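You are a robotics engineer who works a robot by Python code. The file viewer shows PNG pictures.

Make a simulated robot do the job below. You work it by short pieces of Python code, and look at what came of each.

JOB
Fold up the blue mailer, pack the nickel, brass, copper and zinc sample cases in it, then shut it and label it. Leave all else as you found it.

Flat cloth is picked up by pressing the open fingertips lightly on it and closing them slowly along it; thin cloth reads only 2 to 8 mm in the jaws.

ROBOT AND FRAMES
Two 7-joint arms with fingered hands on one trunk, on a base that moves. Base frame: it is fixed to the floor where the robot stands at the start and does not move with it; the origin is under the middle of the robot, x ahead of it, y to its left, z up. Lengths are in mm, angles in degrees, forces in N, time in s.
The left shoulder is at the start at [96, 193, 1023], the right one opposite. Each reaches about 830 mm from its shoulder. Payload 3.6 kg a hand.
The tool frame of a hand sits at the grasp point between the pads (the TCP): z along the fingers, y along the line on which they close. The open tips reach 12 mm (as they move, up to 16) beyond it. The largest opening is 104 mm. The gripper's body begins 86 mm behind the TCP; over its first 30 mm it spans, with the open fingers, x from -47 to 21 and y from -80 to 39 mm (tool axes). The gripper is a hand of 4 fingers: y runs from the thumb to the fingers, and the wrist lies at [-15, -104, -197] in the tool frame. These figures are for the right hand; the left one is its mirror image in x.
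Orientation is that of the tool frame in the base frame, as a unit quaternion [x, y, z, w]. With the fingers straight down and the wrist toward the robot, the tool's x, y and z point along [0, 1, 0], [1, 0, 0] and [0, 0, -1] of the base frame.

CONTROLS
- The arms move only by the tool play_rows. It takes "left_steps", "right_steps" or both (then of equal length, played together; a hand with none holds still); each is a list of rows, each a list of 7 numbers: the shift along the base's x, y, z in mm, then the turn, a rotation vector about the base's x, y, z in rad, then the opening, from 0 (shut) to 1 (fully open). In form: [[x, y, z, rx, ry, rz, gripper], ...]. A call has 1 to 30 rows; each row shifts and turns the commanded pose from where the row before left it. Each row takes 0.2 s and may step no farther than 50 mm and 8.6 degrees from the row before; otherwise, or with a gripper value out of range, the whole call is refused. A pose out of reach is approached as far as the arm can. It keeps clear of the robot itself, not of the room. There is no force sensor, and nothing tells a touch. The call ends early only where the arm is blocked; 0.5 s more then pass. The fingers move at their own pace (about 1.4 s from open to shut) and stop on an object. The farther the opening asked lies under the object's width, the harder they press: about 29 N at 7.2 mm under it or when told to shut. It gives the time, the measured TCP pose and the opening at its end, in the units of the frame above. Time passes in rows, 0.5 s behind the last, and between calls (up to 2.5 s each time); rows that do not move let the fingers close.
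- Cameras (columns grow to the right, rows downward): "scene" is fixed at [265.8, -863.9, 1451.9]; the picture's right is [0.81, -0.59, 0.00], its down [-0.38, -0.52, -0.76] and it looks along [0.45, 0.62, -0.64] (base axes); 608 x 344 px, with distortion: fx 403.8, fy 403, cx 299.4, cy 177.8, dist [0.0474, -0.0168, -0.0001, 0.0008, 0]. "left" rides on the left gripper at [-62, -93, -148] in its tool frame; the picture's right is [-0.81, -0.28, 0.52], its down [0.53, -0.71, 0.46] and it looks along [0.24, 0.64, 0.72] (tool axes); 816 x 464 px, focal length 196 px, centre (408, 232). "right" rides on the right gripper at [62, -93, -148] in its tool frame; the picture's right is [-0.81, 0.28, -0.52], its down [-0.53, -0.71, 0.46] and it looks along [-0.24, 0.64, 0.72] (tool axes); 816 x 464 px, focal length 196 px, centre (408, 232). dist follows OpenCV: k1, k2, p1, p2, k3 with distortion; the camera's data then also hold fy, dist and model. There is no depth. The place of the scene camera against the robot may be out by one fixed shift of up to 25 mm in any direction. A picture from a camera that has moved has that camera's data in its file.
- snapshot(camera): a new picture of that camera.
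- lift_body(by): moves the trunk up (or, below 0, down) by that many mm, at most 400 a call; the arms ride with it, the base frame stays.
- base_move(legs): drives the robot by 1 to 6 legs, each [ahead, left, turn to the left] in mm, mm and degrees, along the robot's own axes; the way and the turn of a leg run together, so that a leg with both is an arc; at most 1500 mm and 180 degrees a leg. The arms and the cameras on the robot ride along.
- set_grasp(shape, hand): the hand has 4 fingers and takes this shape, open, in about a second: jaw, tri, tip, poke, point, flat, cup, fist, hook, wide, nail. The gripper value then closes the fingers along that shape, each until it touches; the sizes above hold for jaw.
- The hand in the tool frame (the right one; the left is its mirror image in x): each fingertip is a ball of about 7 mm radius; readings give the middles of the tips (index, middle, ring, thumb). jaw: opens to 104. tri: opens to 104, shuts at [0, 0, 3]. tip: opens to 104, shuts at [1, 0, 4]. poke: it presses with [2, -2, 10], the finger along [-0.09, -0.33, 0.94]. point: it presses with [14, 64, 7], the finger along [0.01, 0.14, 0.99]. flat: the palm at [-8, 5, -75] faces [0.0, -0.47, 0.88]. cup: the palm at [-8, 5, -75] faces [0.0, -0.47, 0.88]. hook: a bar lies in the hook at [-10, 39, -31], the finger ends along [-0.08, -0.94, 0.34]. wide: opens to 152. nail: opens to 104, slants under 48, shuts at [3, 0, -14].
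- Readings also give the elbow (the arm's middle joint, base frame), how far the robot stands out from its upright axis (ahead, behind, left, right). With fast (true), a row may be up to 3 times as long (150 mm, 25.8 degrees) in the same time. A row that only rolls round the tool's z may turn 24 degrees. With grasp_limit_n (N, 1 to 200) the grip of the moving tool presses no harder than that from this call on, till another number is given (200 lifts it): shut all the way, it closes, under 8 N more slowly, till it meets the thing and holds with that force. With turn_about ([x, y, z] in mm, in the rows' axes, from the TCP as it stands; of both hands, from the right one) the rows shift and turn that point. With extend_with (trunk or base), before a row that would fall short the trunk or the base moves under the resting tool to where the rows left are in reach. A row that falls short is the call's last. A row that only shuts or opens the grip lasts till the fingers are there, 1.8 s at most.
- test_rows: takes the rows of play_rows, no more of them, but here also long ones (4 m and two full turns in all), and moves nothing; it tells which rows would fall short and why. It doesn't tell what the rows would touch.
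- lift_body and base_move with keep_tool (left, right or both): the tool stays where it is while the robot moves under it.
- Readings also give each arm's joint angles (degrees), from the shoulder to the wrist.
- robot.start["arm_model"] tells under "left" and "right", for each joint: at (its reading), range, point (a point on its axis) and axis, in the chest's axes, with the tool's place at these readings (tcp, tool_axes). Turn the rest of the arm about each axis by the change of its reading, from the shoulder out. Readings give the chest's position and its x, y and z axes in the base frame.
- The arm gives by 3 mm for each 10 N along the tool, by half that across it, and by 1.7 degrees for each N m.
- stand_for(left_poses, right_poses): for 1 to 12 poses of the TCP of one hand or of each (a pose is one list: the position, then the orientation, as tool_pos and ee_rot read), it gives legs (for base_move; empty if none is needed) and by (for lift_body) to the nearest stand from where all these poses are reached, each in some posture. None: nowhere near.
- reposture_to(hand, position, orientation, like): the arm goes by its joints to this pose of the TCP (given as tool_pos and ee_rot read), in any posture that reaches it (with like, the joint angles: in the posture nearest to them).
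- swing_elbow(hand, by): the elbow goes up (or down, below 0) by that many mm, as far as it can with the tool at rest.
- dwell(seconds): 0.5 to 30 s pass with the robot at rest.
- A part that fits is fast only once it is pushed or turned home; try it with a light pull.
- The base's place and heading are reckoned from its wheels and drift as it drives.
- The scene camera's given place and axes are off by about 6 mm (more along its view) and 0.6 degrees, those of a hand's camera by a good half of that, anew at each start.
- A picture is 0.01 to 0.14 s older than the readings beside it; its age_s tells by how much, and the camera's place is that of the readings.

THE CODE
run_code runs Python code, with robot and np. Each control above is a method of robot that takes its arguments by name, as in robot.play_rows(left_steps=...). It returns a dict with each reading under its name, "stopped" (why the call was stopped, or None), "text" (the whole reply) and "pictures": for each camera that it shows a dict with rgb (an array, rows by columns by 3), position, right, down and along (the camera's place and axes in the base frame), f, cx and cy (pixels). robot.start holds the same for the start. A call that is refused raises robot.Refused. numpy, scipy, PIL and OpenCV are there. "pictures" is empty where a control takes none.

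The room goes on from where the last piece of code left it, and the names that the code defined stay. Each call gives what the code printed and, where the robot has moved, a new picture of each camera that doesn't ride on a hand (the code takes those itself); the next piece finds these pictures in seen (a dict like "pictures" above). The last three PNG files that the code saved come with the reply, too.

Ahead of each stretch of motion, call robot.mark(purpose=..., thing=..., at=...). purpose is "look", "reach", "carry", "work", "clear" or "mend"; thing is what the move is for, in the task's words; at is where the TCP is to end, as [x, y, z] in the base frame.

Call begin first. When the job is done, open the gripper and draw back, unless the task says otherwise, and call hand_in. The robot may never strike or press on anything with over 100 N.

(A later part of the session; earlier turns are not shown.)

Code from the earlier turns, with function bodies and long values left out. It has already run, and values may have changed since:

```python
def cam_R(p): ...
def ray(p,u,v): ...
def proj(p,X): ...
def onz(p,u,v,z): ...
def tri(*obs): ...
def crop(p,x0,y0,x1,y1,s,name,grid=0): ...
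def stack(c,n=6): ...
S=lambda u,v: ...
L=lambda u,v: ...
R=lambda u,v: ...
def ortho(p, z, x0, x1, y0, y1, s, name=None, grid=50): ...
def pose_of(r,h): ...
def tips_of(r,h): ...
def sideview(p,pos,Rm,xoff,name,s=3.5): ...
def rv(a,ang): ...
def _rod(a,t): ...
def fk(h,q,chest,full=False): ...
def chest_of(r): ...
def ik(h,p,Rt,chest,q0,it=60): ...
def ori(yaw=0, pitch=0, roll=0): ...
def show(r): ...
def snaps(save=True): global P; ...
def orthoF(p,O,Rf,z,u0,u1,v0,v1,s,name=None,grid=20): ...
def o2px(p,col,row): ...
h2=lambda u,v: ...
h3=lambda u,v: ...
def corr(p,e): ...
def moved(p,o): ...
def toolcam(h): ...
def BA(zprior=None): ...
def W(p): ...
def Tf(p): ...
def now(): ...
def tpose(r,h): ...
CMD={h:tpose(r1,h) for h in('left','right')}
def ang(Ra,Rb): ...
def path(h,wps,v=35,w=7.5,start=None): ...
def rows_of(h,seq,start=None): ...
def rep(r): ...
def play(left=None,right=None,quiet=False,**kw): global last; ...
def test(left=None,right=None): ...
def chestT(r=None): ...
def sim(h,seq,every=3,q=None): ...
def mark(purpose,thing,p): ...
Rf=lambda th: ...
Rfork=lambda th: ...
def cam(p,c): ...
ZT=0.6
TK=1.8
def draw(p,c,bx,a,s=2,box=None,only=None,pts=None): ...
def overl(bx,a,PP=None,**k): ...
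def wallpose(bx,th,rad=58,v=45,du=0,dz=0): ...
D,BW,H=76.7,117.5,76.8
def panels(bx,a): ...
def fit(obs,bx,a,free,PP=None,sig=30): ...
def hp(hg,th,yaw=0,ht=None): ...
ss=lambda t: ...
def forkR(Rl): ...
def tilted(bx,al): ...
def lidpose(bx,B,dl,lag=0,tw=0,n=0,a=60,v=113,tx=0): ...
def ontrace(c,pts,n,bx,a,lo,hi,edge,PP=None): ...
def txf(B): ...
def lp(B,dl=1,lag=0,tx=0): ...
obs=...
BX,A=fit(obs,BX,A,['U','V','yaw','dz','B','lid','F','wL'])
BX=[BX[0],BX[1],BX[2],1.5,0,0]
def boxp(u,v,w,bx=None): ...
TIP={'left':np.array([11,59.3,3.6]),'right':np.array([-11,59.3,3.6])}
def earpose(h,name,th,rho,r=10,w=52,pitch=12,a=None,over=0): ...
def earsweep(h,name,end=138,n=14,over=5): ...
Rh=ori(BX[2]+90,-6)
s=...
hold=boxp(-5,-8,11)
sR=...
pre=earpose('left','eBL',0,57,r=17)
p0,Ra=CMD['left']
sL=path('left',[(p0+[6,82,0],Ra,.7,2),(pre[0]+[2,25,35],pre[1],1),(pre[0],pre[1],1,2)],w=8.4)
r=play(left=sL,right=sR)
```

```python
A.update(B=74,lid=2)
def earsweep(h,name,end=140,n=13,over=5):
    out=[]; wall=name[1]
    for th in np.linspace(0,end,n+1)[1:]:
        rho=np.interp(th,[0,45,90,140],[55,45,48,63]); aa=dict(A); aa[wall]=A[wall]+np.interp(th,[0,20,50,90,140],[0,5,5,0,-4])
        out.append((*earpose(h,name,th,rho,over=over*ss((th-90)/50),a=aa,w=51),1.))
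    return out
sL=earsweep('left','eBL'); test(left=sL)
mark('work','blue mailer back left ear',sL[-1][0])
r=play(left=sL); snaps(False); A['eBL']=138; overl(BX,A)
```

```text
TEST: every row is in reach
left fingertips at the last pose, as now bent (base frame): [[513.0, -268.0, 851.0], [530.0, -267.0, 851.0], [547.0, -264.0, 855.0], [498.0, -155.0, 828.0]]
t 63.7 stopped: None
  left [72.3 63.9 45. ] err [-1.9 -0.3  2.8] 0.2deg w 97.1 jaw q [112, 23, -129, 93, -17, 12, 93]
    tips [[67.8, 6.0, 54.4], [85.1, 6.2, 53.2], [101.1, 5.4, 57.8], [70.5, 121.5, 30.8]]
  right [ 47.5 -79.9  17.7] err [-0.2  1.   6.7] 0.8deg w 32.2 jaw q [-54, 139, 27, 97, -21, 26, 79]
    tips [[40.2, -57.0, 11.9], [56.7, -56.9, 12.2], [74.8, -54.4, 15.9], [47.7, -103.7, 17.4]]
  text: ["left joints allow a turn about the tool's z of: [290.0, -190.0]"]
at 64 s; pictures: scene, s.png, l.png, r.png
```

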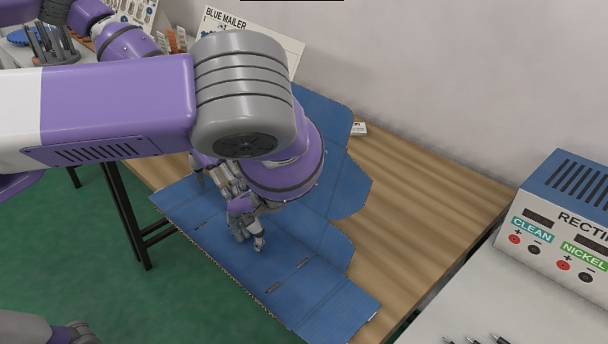

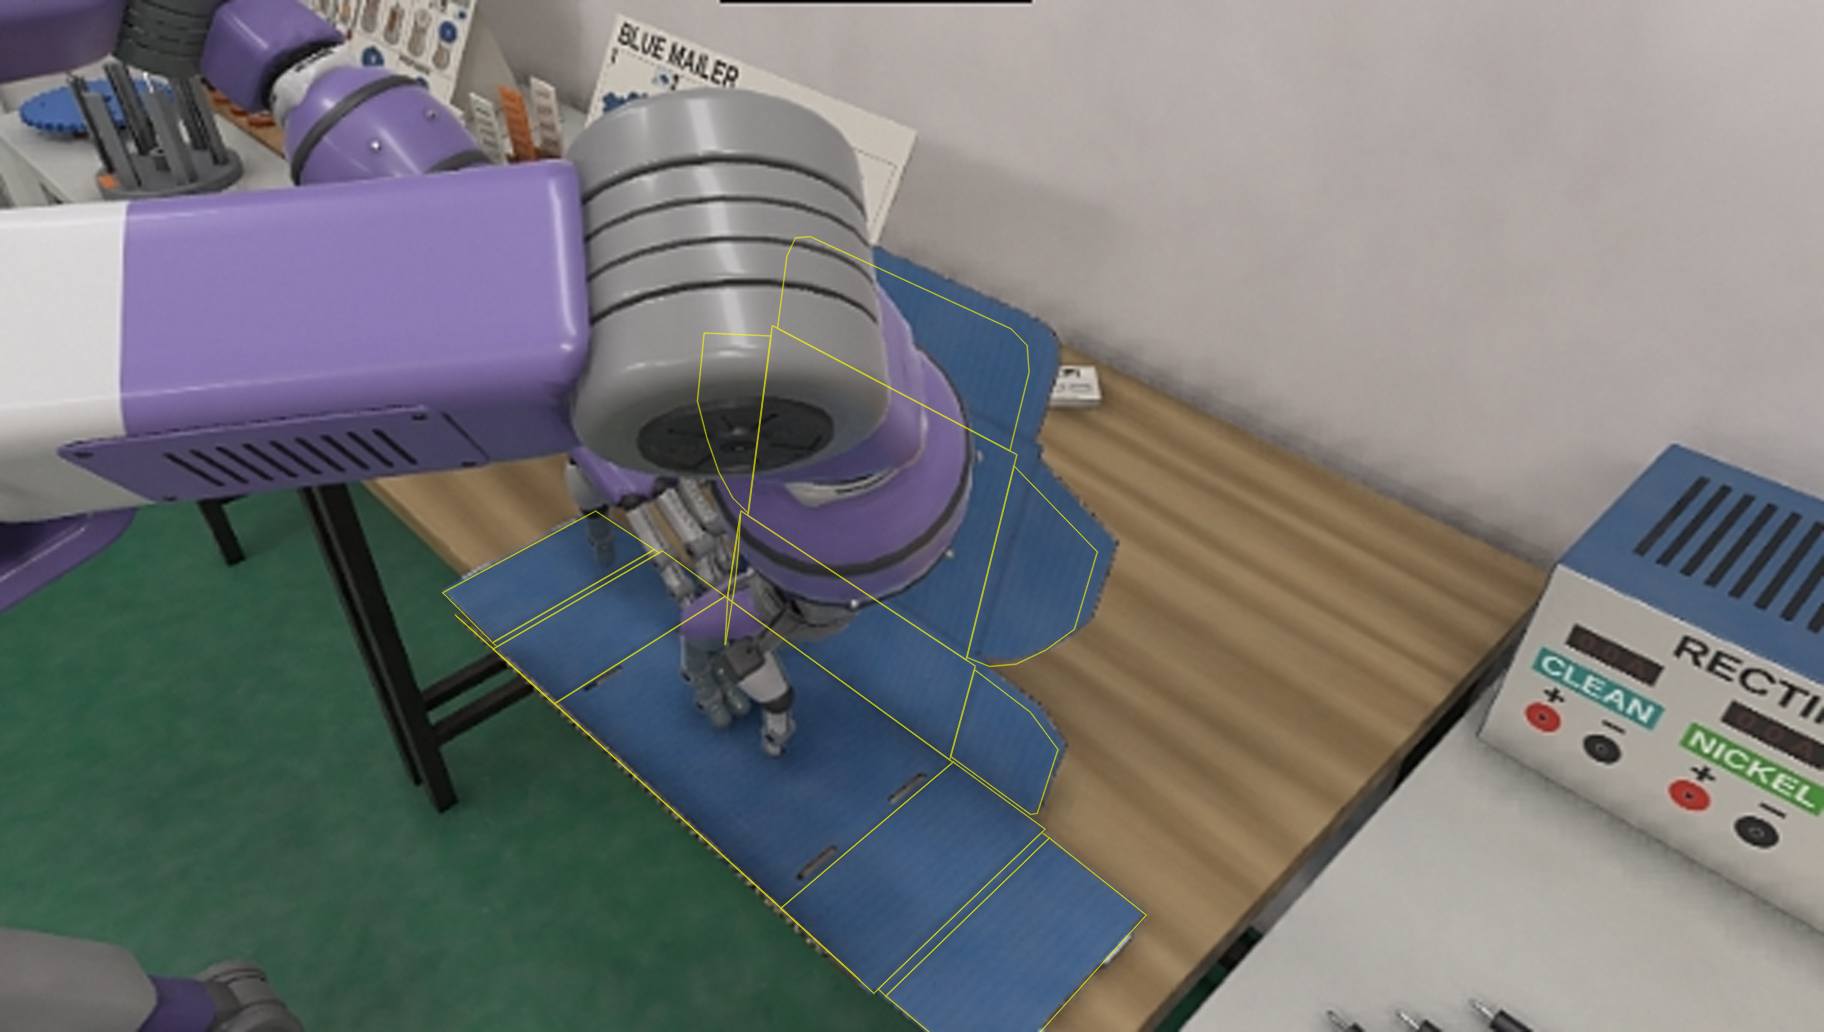

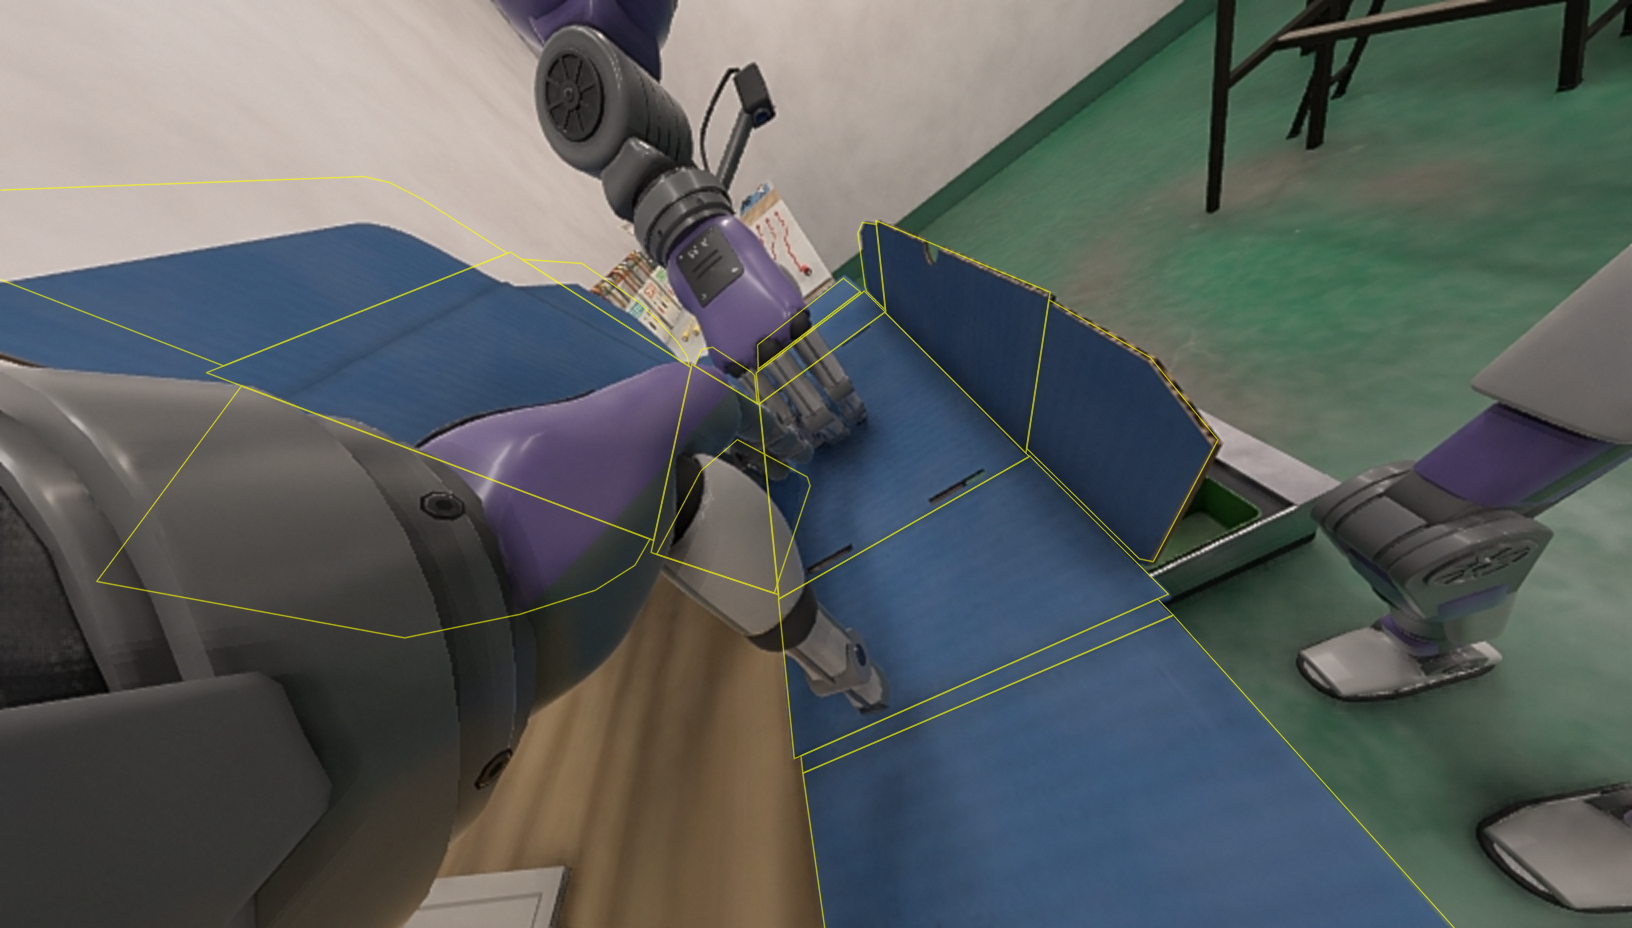

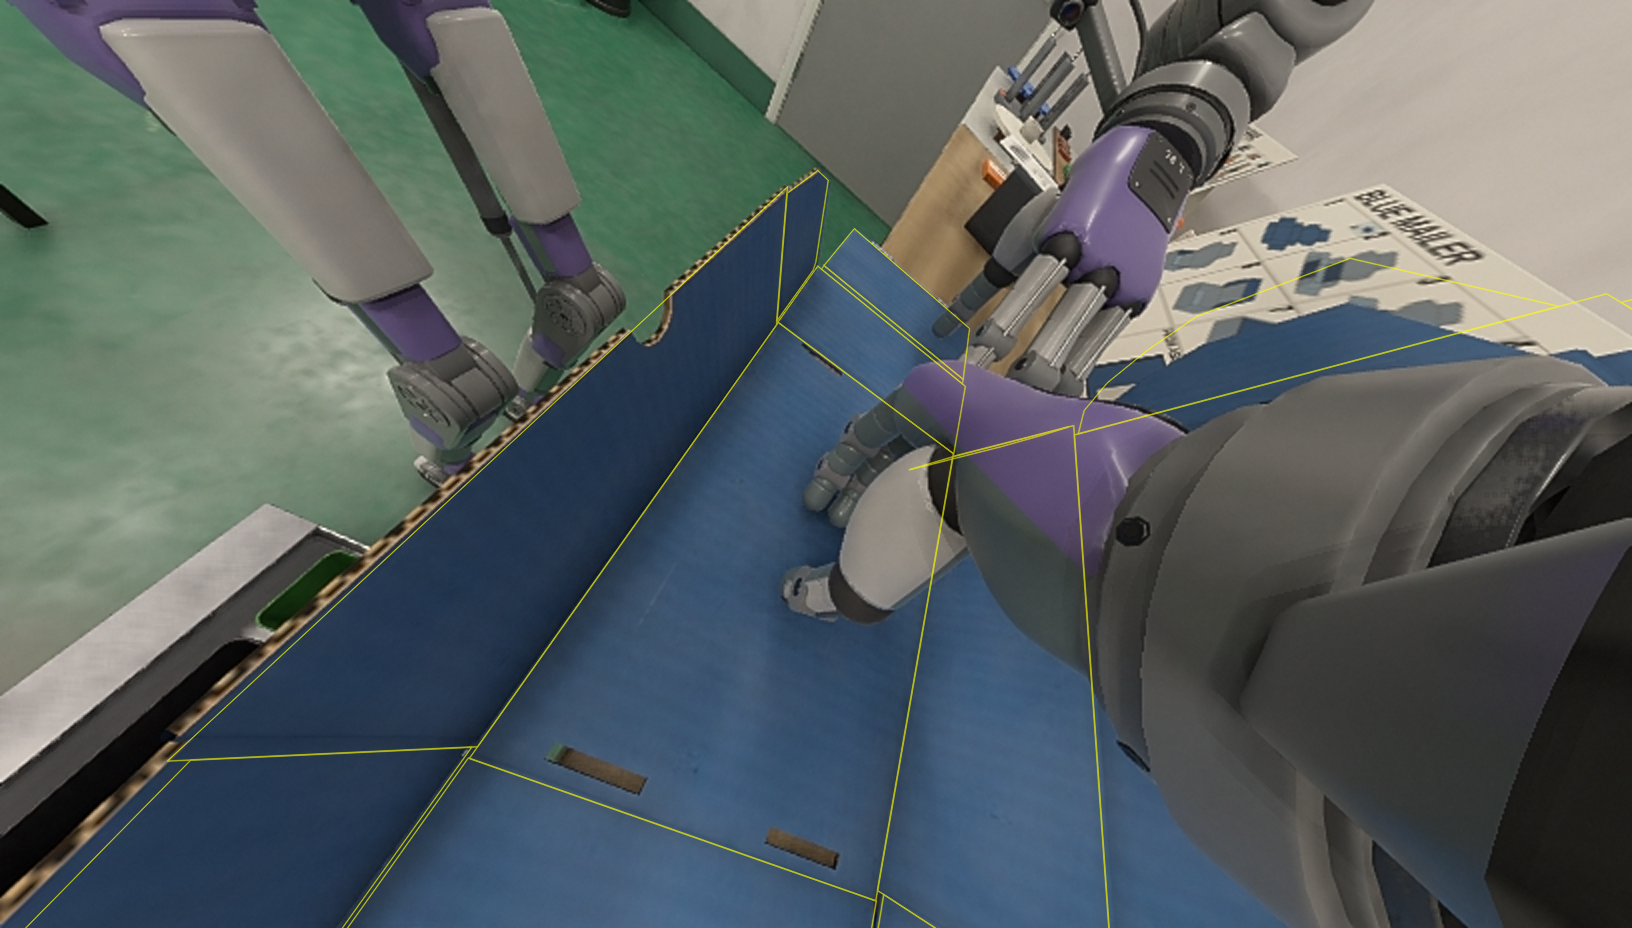

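```python
pre=earpose('left','eFL',0,55,r=17,w=51); print(pre[0])
p0,Ra=CMD['left']
sL=path('left',[(p0+[-14,45,0],None,1,2),(np.array([15,178,44]),None,1,3),(np.array([-62,195,44]),None,1,2),(pre[0]+[-4,22,0],None,1,1),(pre[0],pre[1],1,1)])
for p,Rm,g in sL: print((p+Rm@TIP['left']).round(),end=' ')
test(left=sL)
mark('reach','blue mailer front left ear',pre[0])
r=play(left=sL); snaps(False); A['eBL']=78; overl(BX,A)
```

```text
[-96.86744228 151.16937345  42.1921681 ]
[81. 28. 51.] [73. 51. 51.] [62. 76. 51.] [ 47. 101.  52.] [ 28. 120.  53.] [ -7. 131.  53.] [-49. 137.  53.] [-88. 115.  51.] [-84.  93.  51.] TEST: every row is in reach
left fingertips at the last pose, as now bent (base frame): [[331.0, -208.0, 852.0], [348.0, -207.0, 851.0], [364.0, -203.0, 854.0], [316.0, -95.0, 828.0]]
t 68.1 stopped: None
  left [-95.5 150.5  43.4] err [ 1.4 -0.7  1.2] 0.2deg w 97.1 jaw q [115, 42, -144, 130, -22, -12, 82]
    tips [[-99.8, 91.9, 53.0], [-82.7, 92.7, 51.5], [-65.5, 94.1, 55.5], [-97.2, 208.1, 29.3]]
  right [ 47.7 -79.9  17.7] err [0.  0.9 6.7] 0.7deg w 31.9 jaw q [-54, 139, 27, 97, -21, 26, 79]
    tips [[40.4, -57.1, 11.8], [57.5, -56.4, 11.2], [75.0, -54.5, 15.8], [47.9, -103.7, 17.4]]
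  text: ["left joints allow a turn about the tool's z of: [200.0, -60.0]"]
at 68 s; pictures: scene, s.png, l.png, r.png
```

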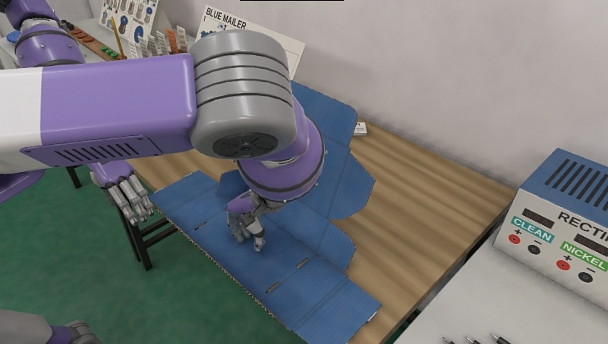

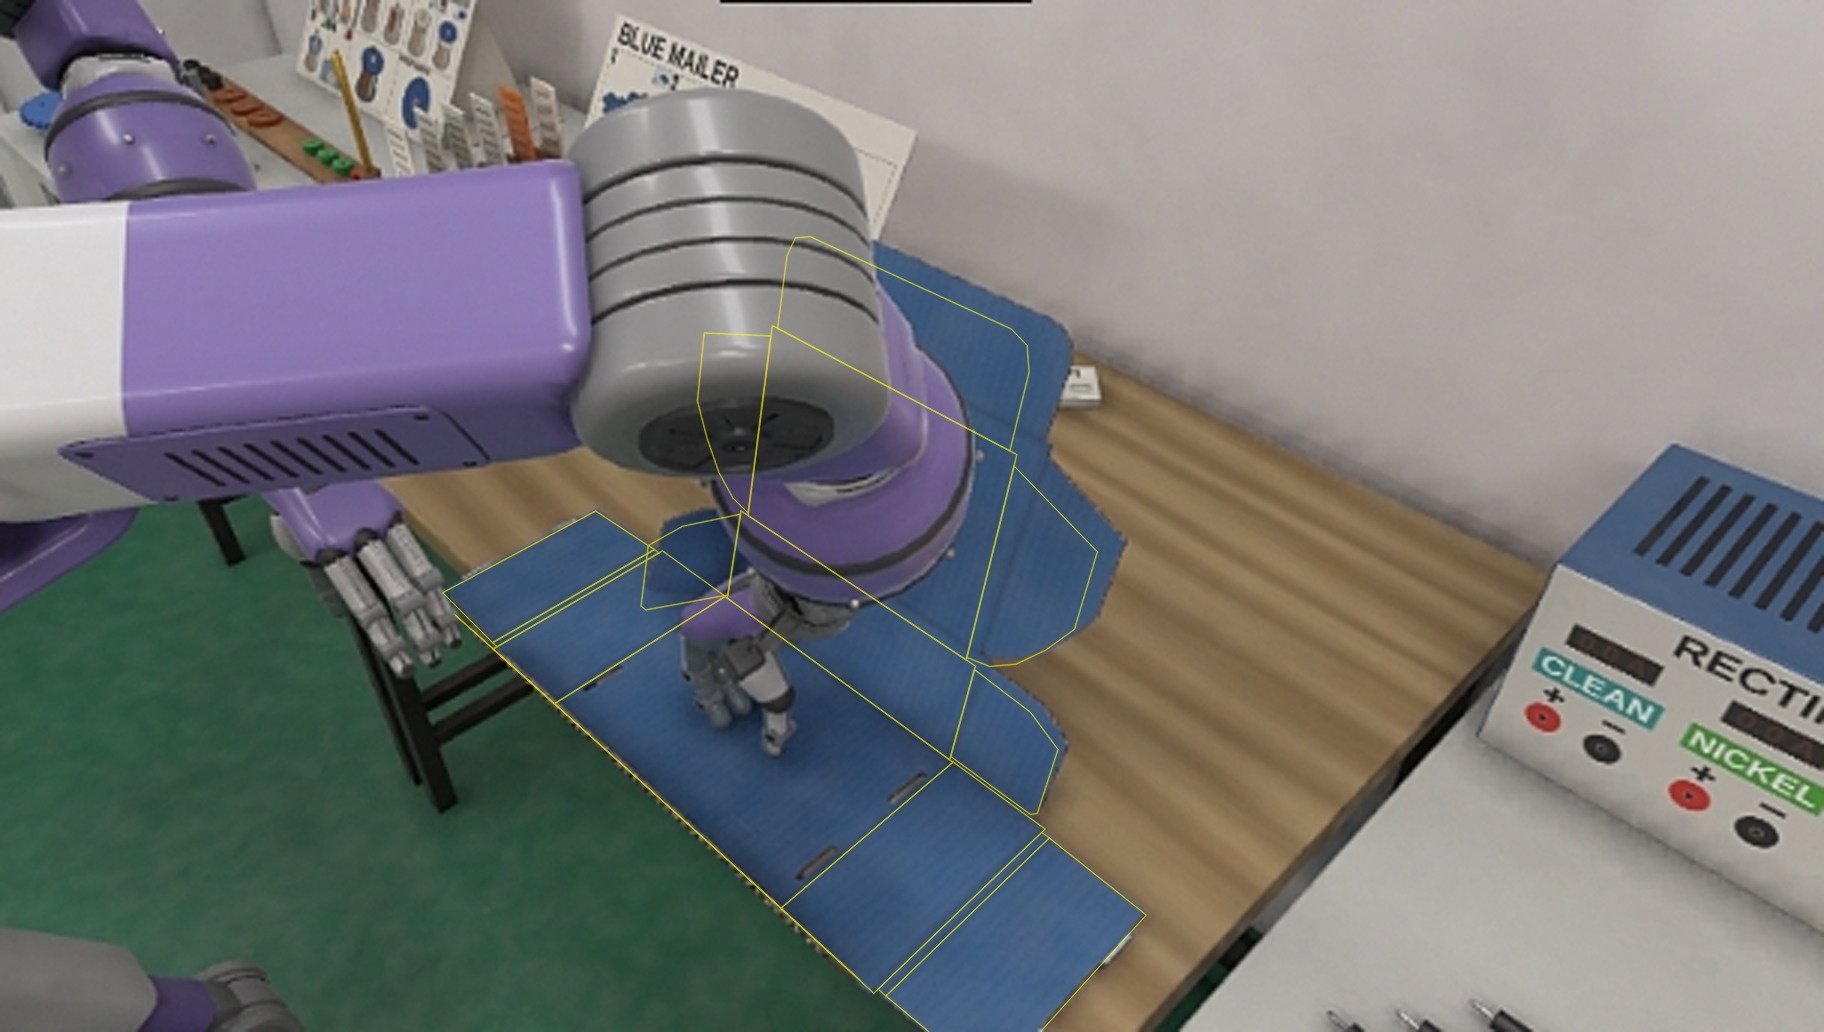

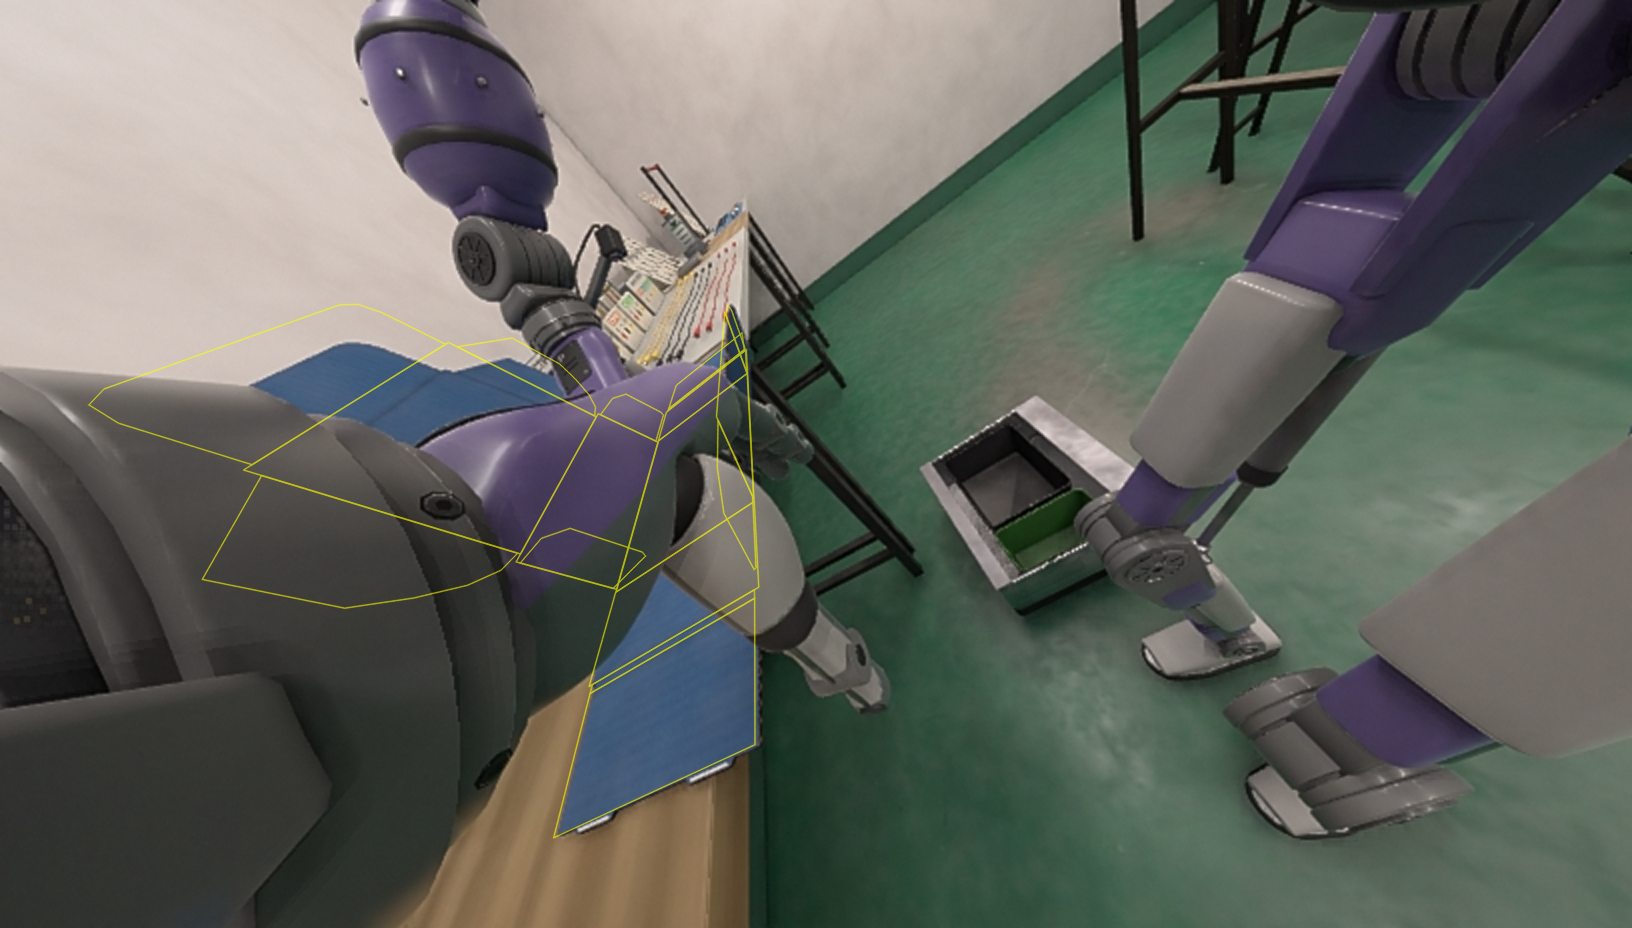

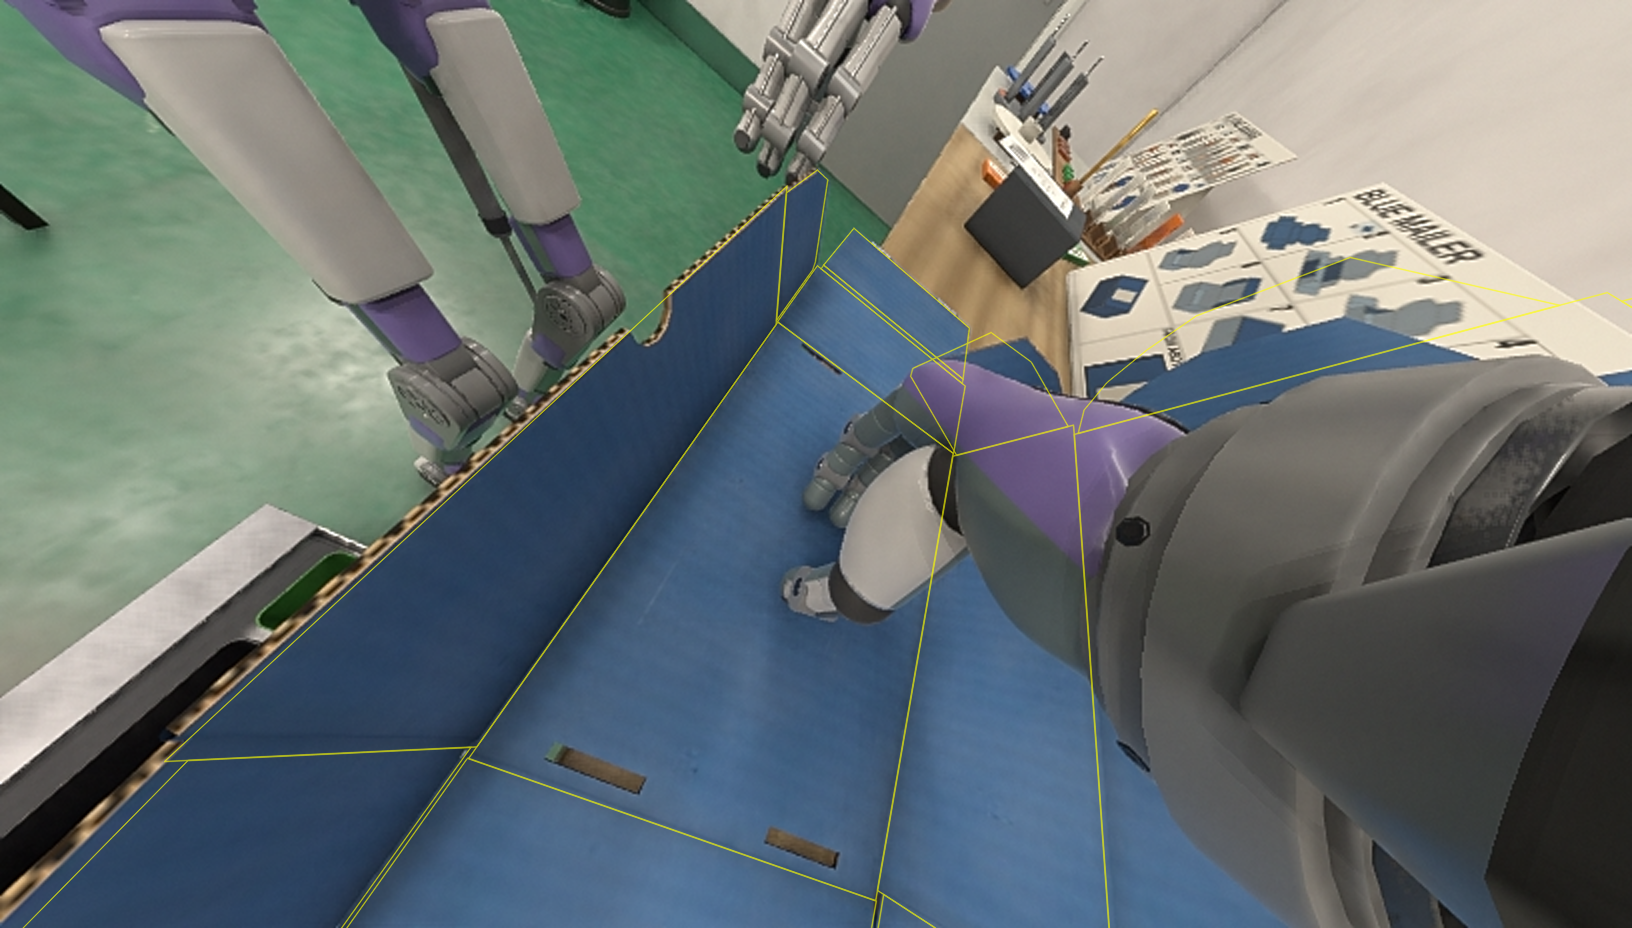

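```python
print(BX,A)
P=snaps(True)
```

```text
[52.44423120367871, -72.67238062023327, 1.7723473698279397, 1.5, 0, 0] {'F': 68.10080849028724, 'B': 74, 'lid': 2, 'oL': -0.013617218349748167, 'wL': 0, 'eBL': 78}
at 70 s; pictures: s.png, l.png, r.png
```

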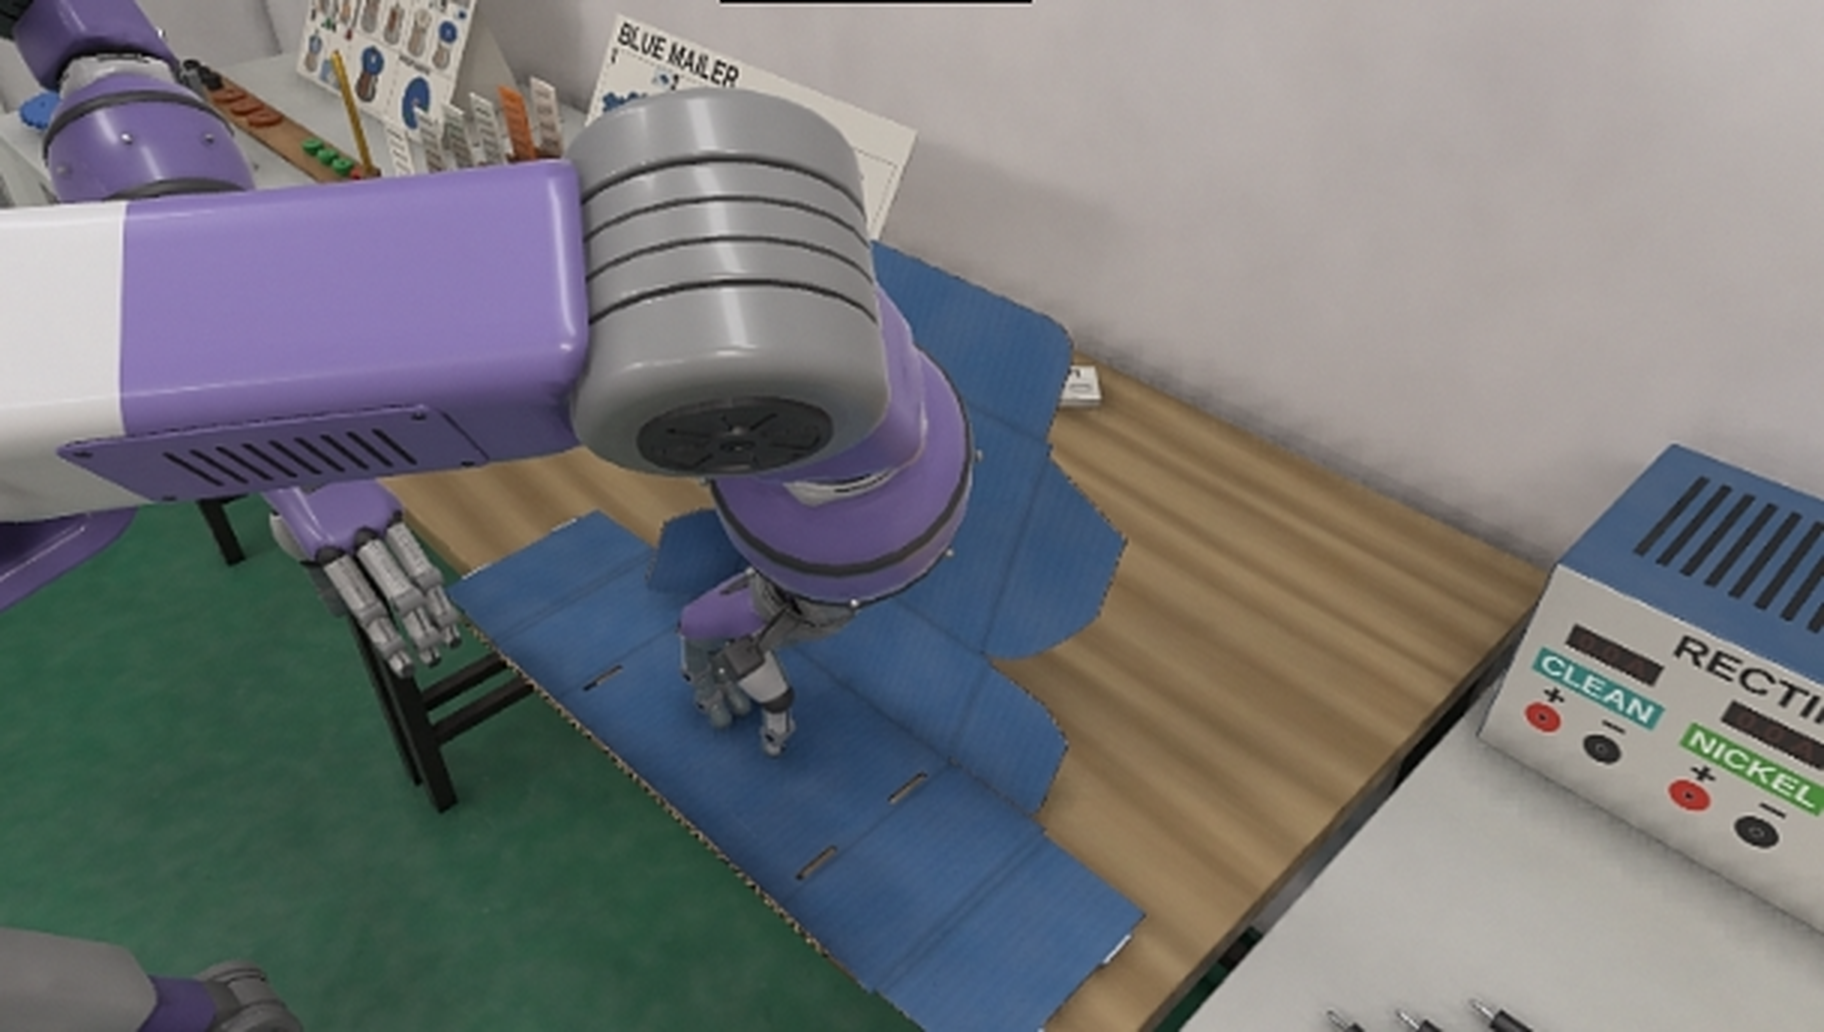

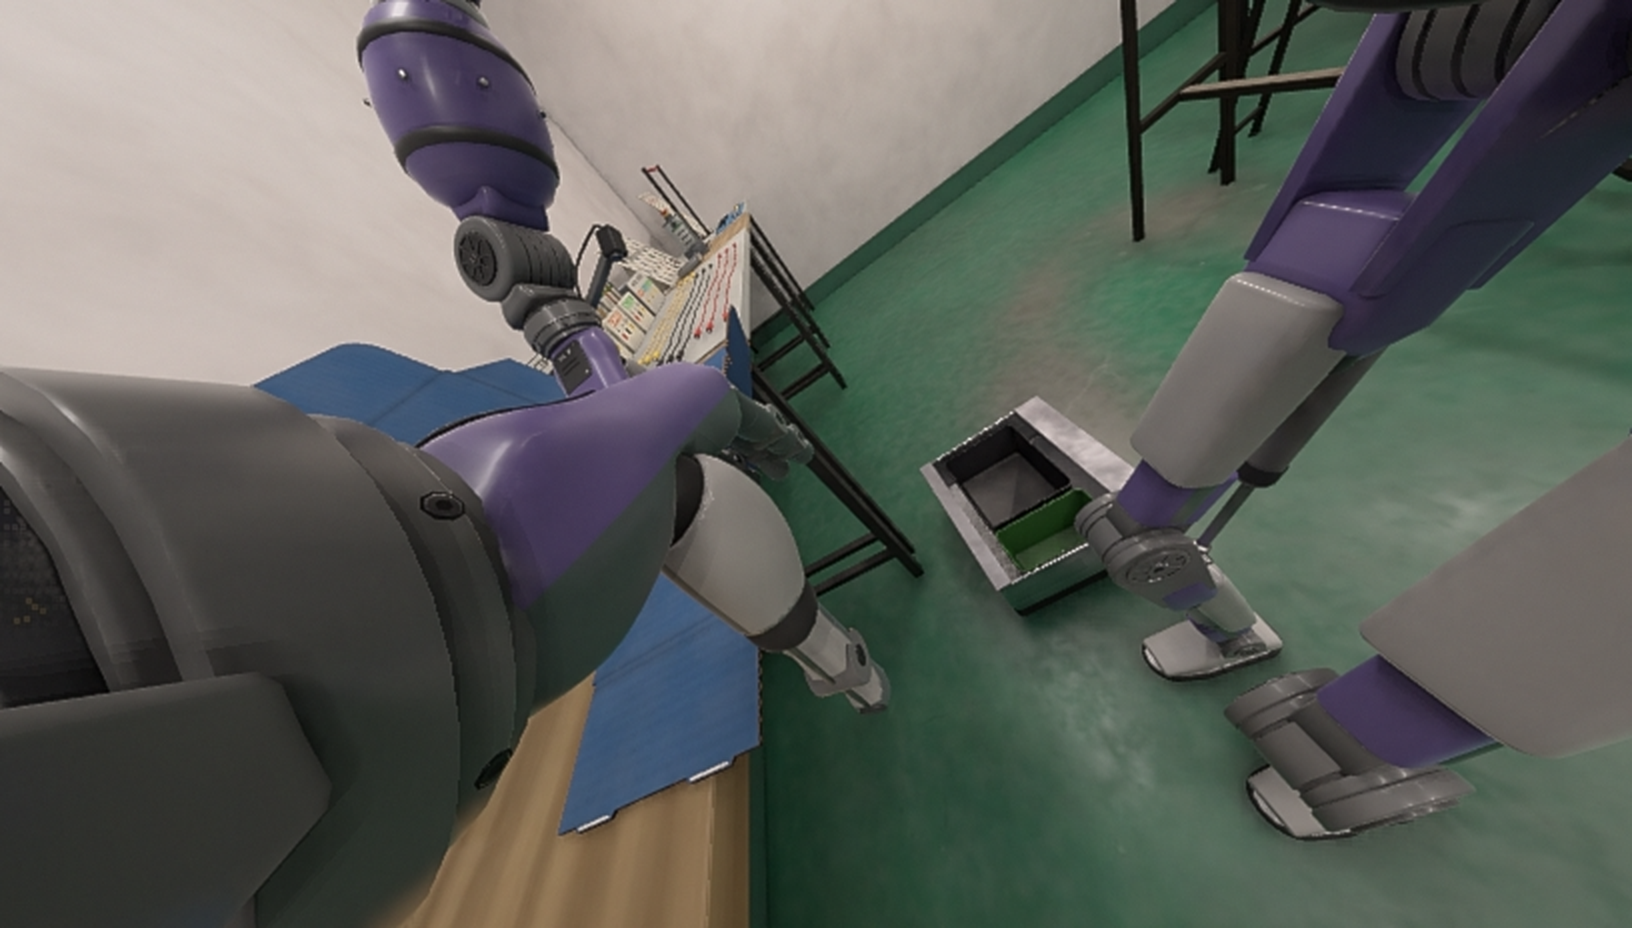

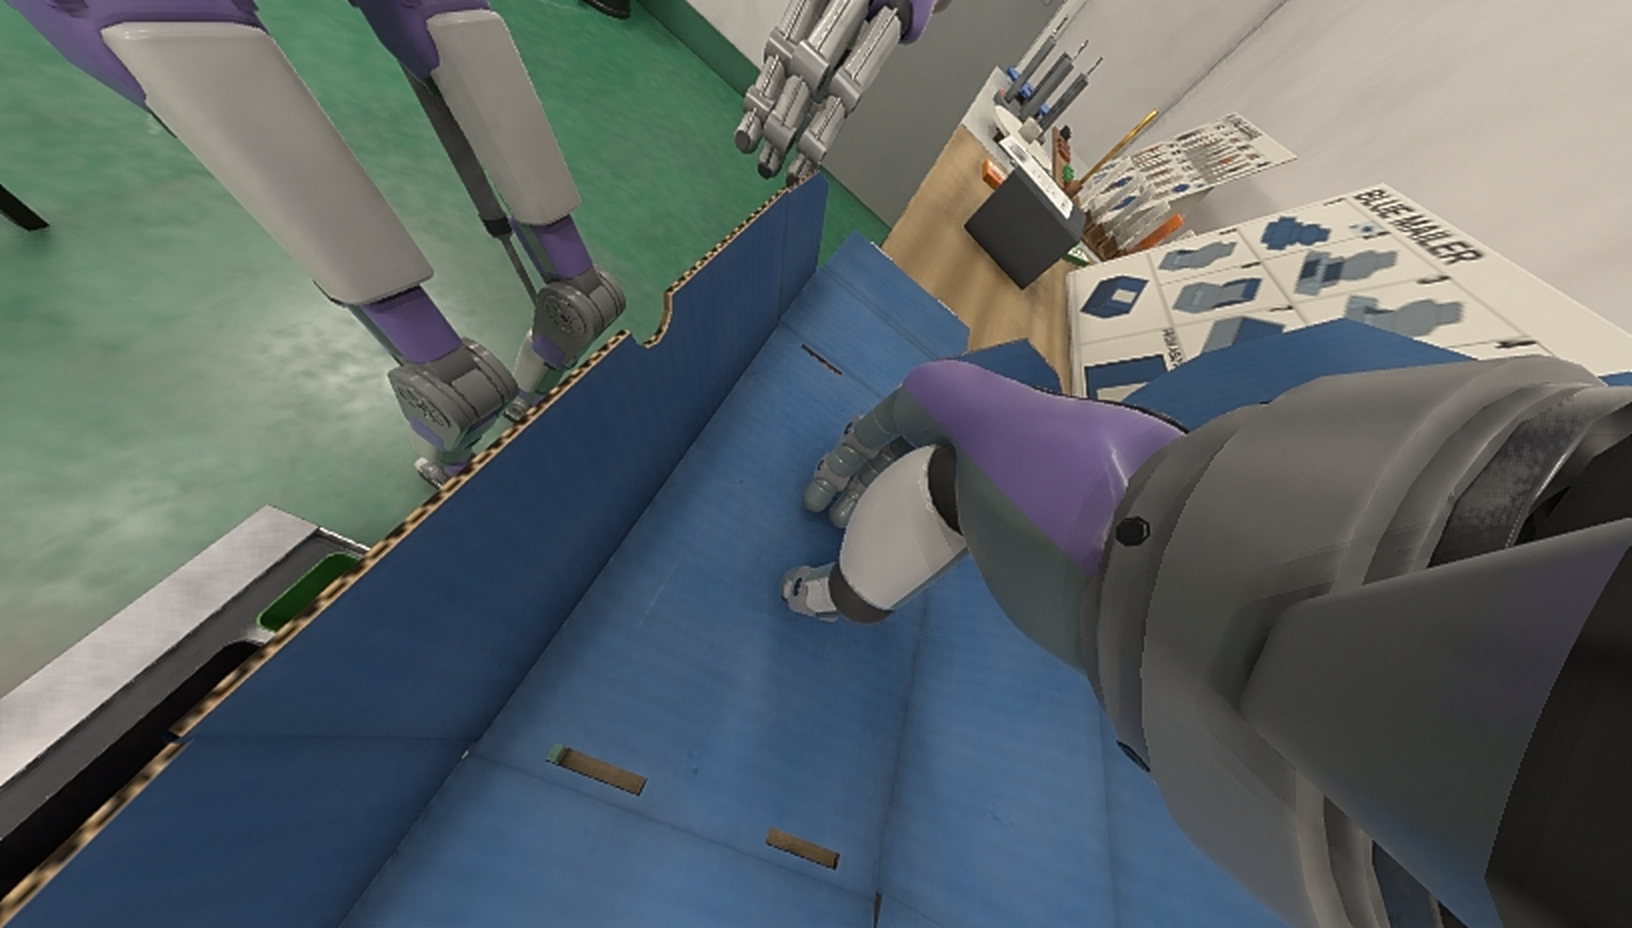

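```python
print(TIP, ZT,TK,D,BW,H)
obs=[('scene','eBL',3,(662,522)),('right','eBL',3,(1027,338)),('scene','wR',5,(1127,540)),('scene','eBR',3,(1069,742))]
b,a=fit(obs,BX,A,['B','lid','eBL'])
overl(b,a)
```

```text
{'left': array([11. , 59.3,  3.6]), 'right': array([-11. ,  59.3,   3.6])} 0.6 1.8 76.7 117.5 76.8
fit [52.4, -72.7, 1.8, 1.5, 0.0, 0.0] {'F': 68.1, 'B': 61.8, 'lid': 5.6, 'oL': -0.0, 'wL': 0, 'eBL': 74.2} res [0.4, 0.2, 0.4, 0.6]
at 70 s; pictures: s.png, l.png, r.png
```

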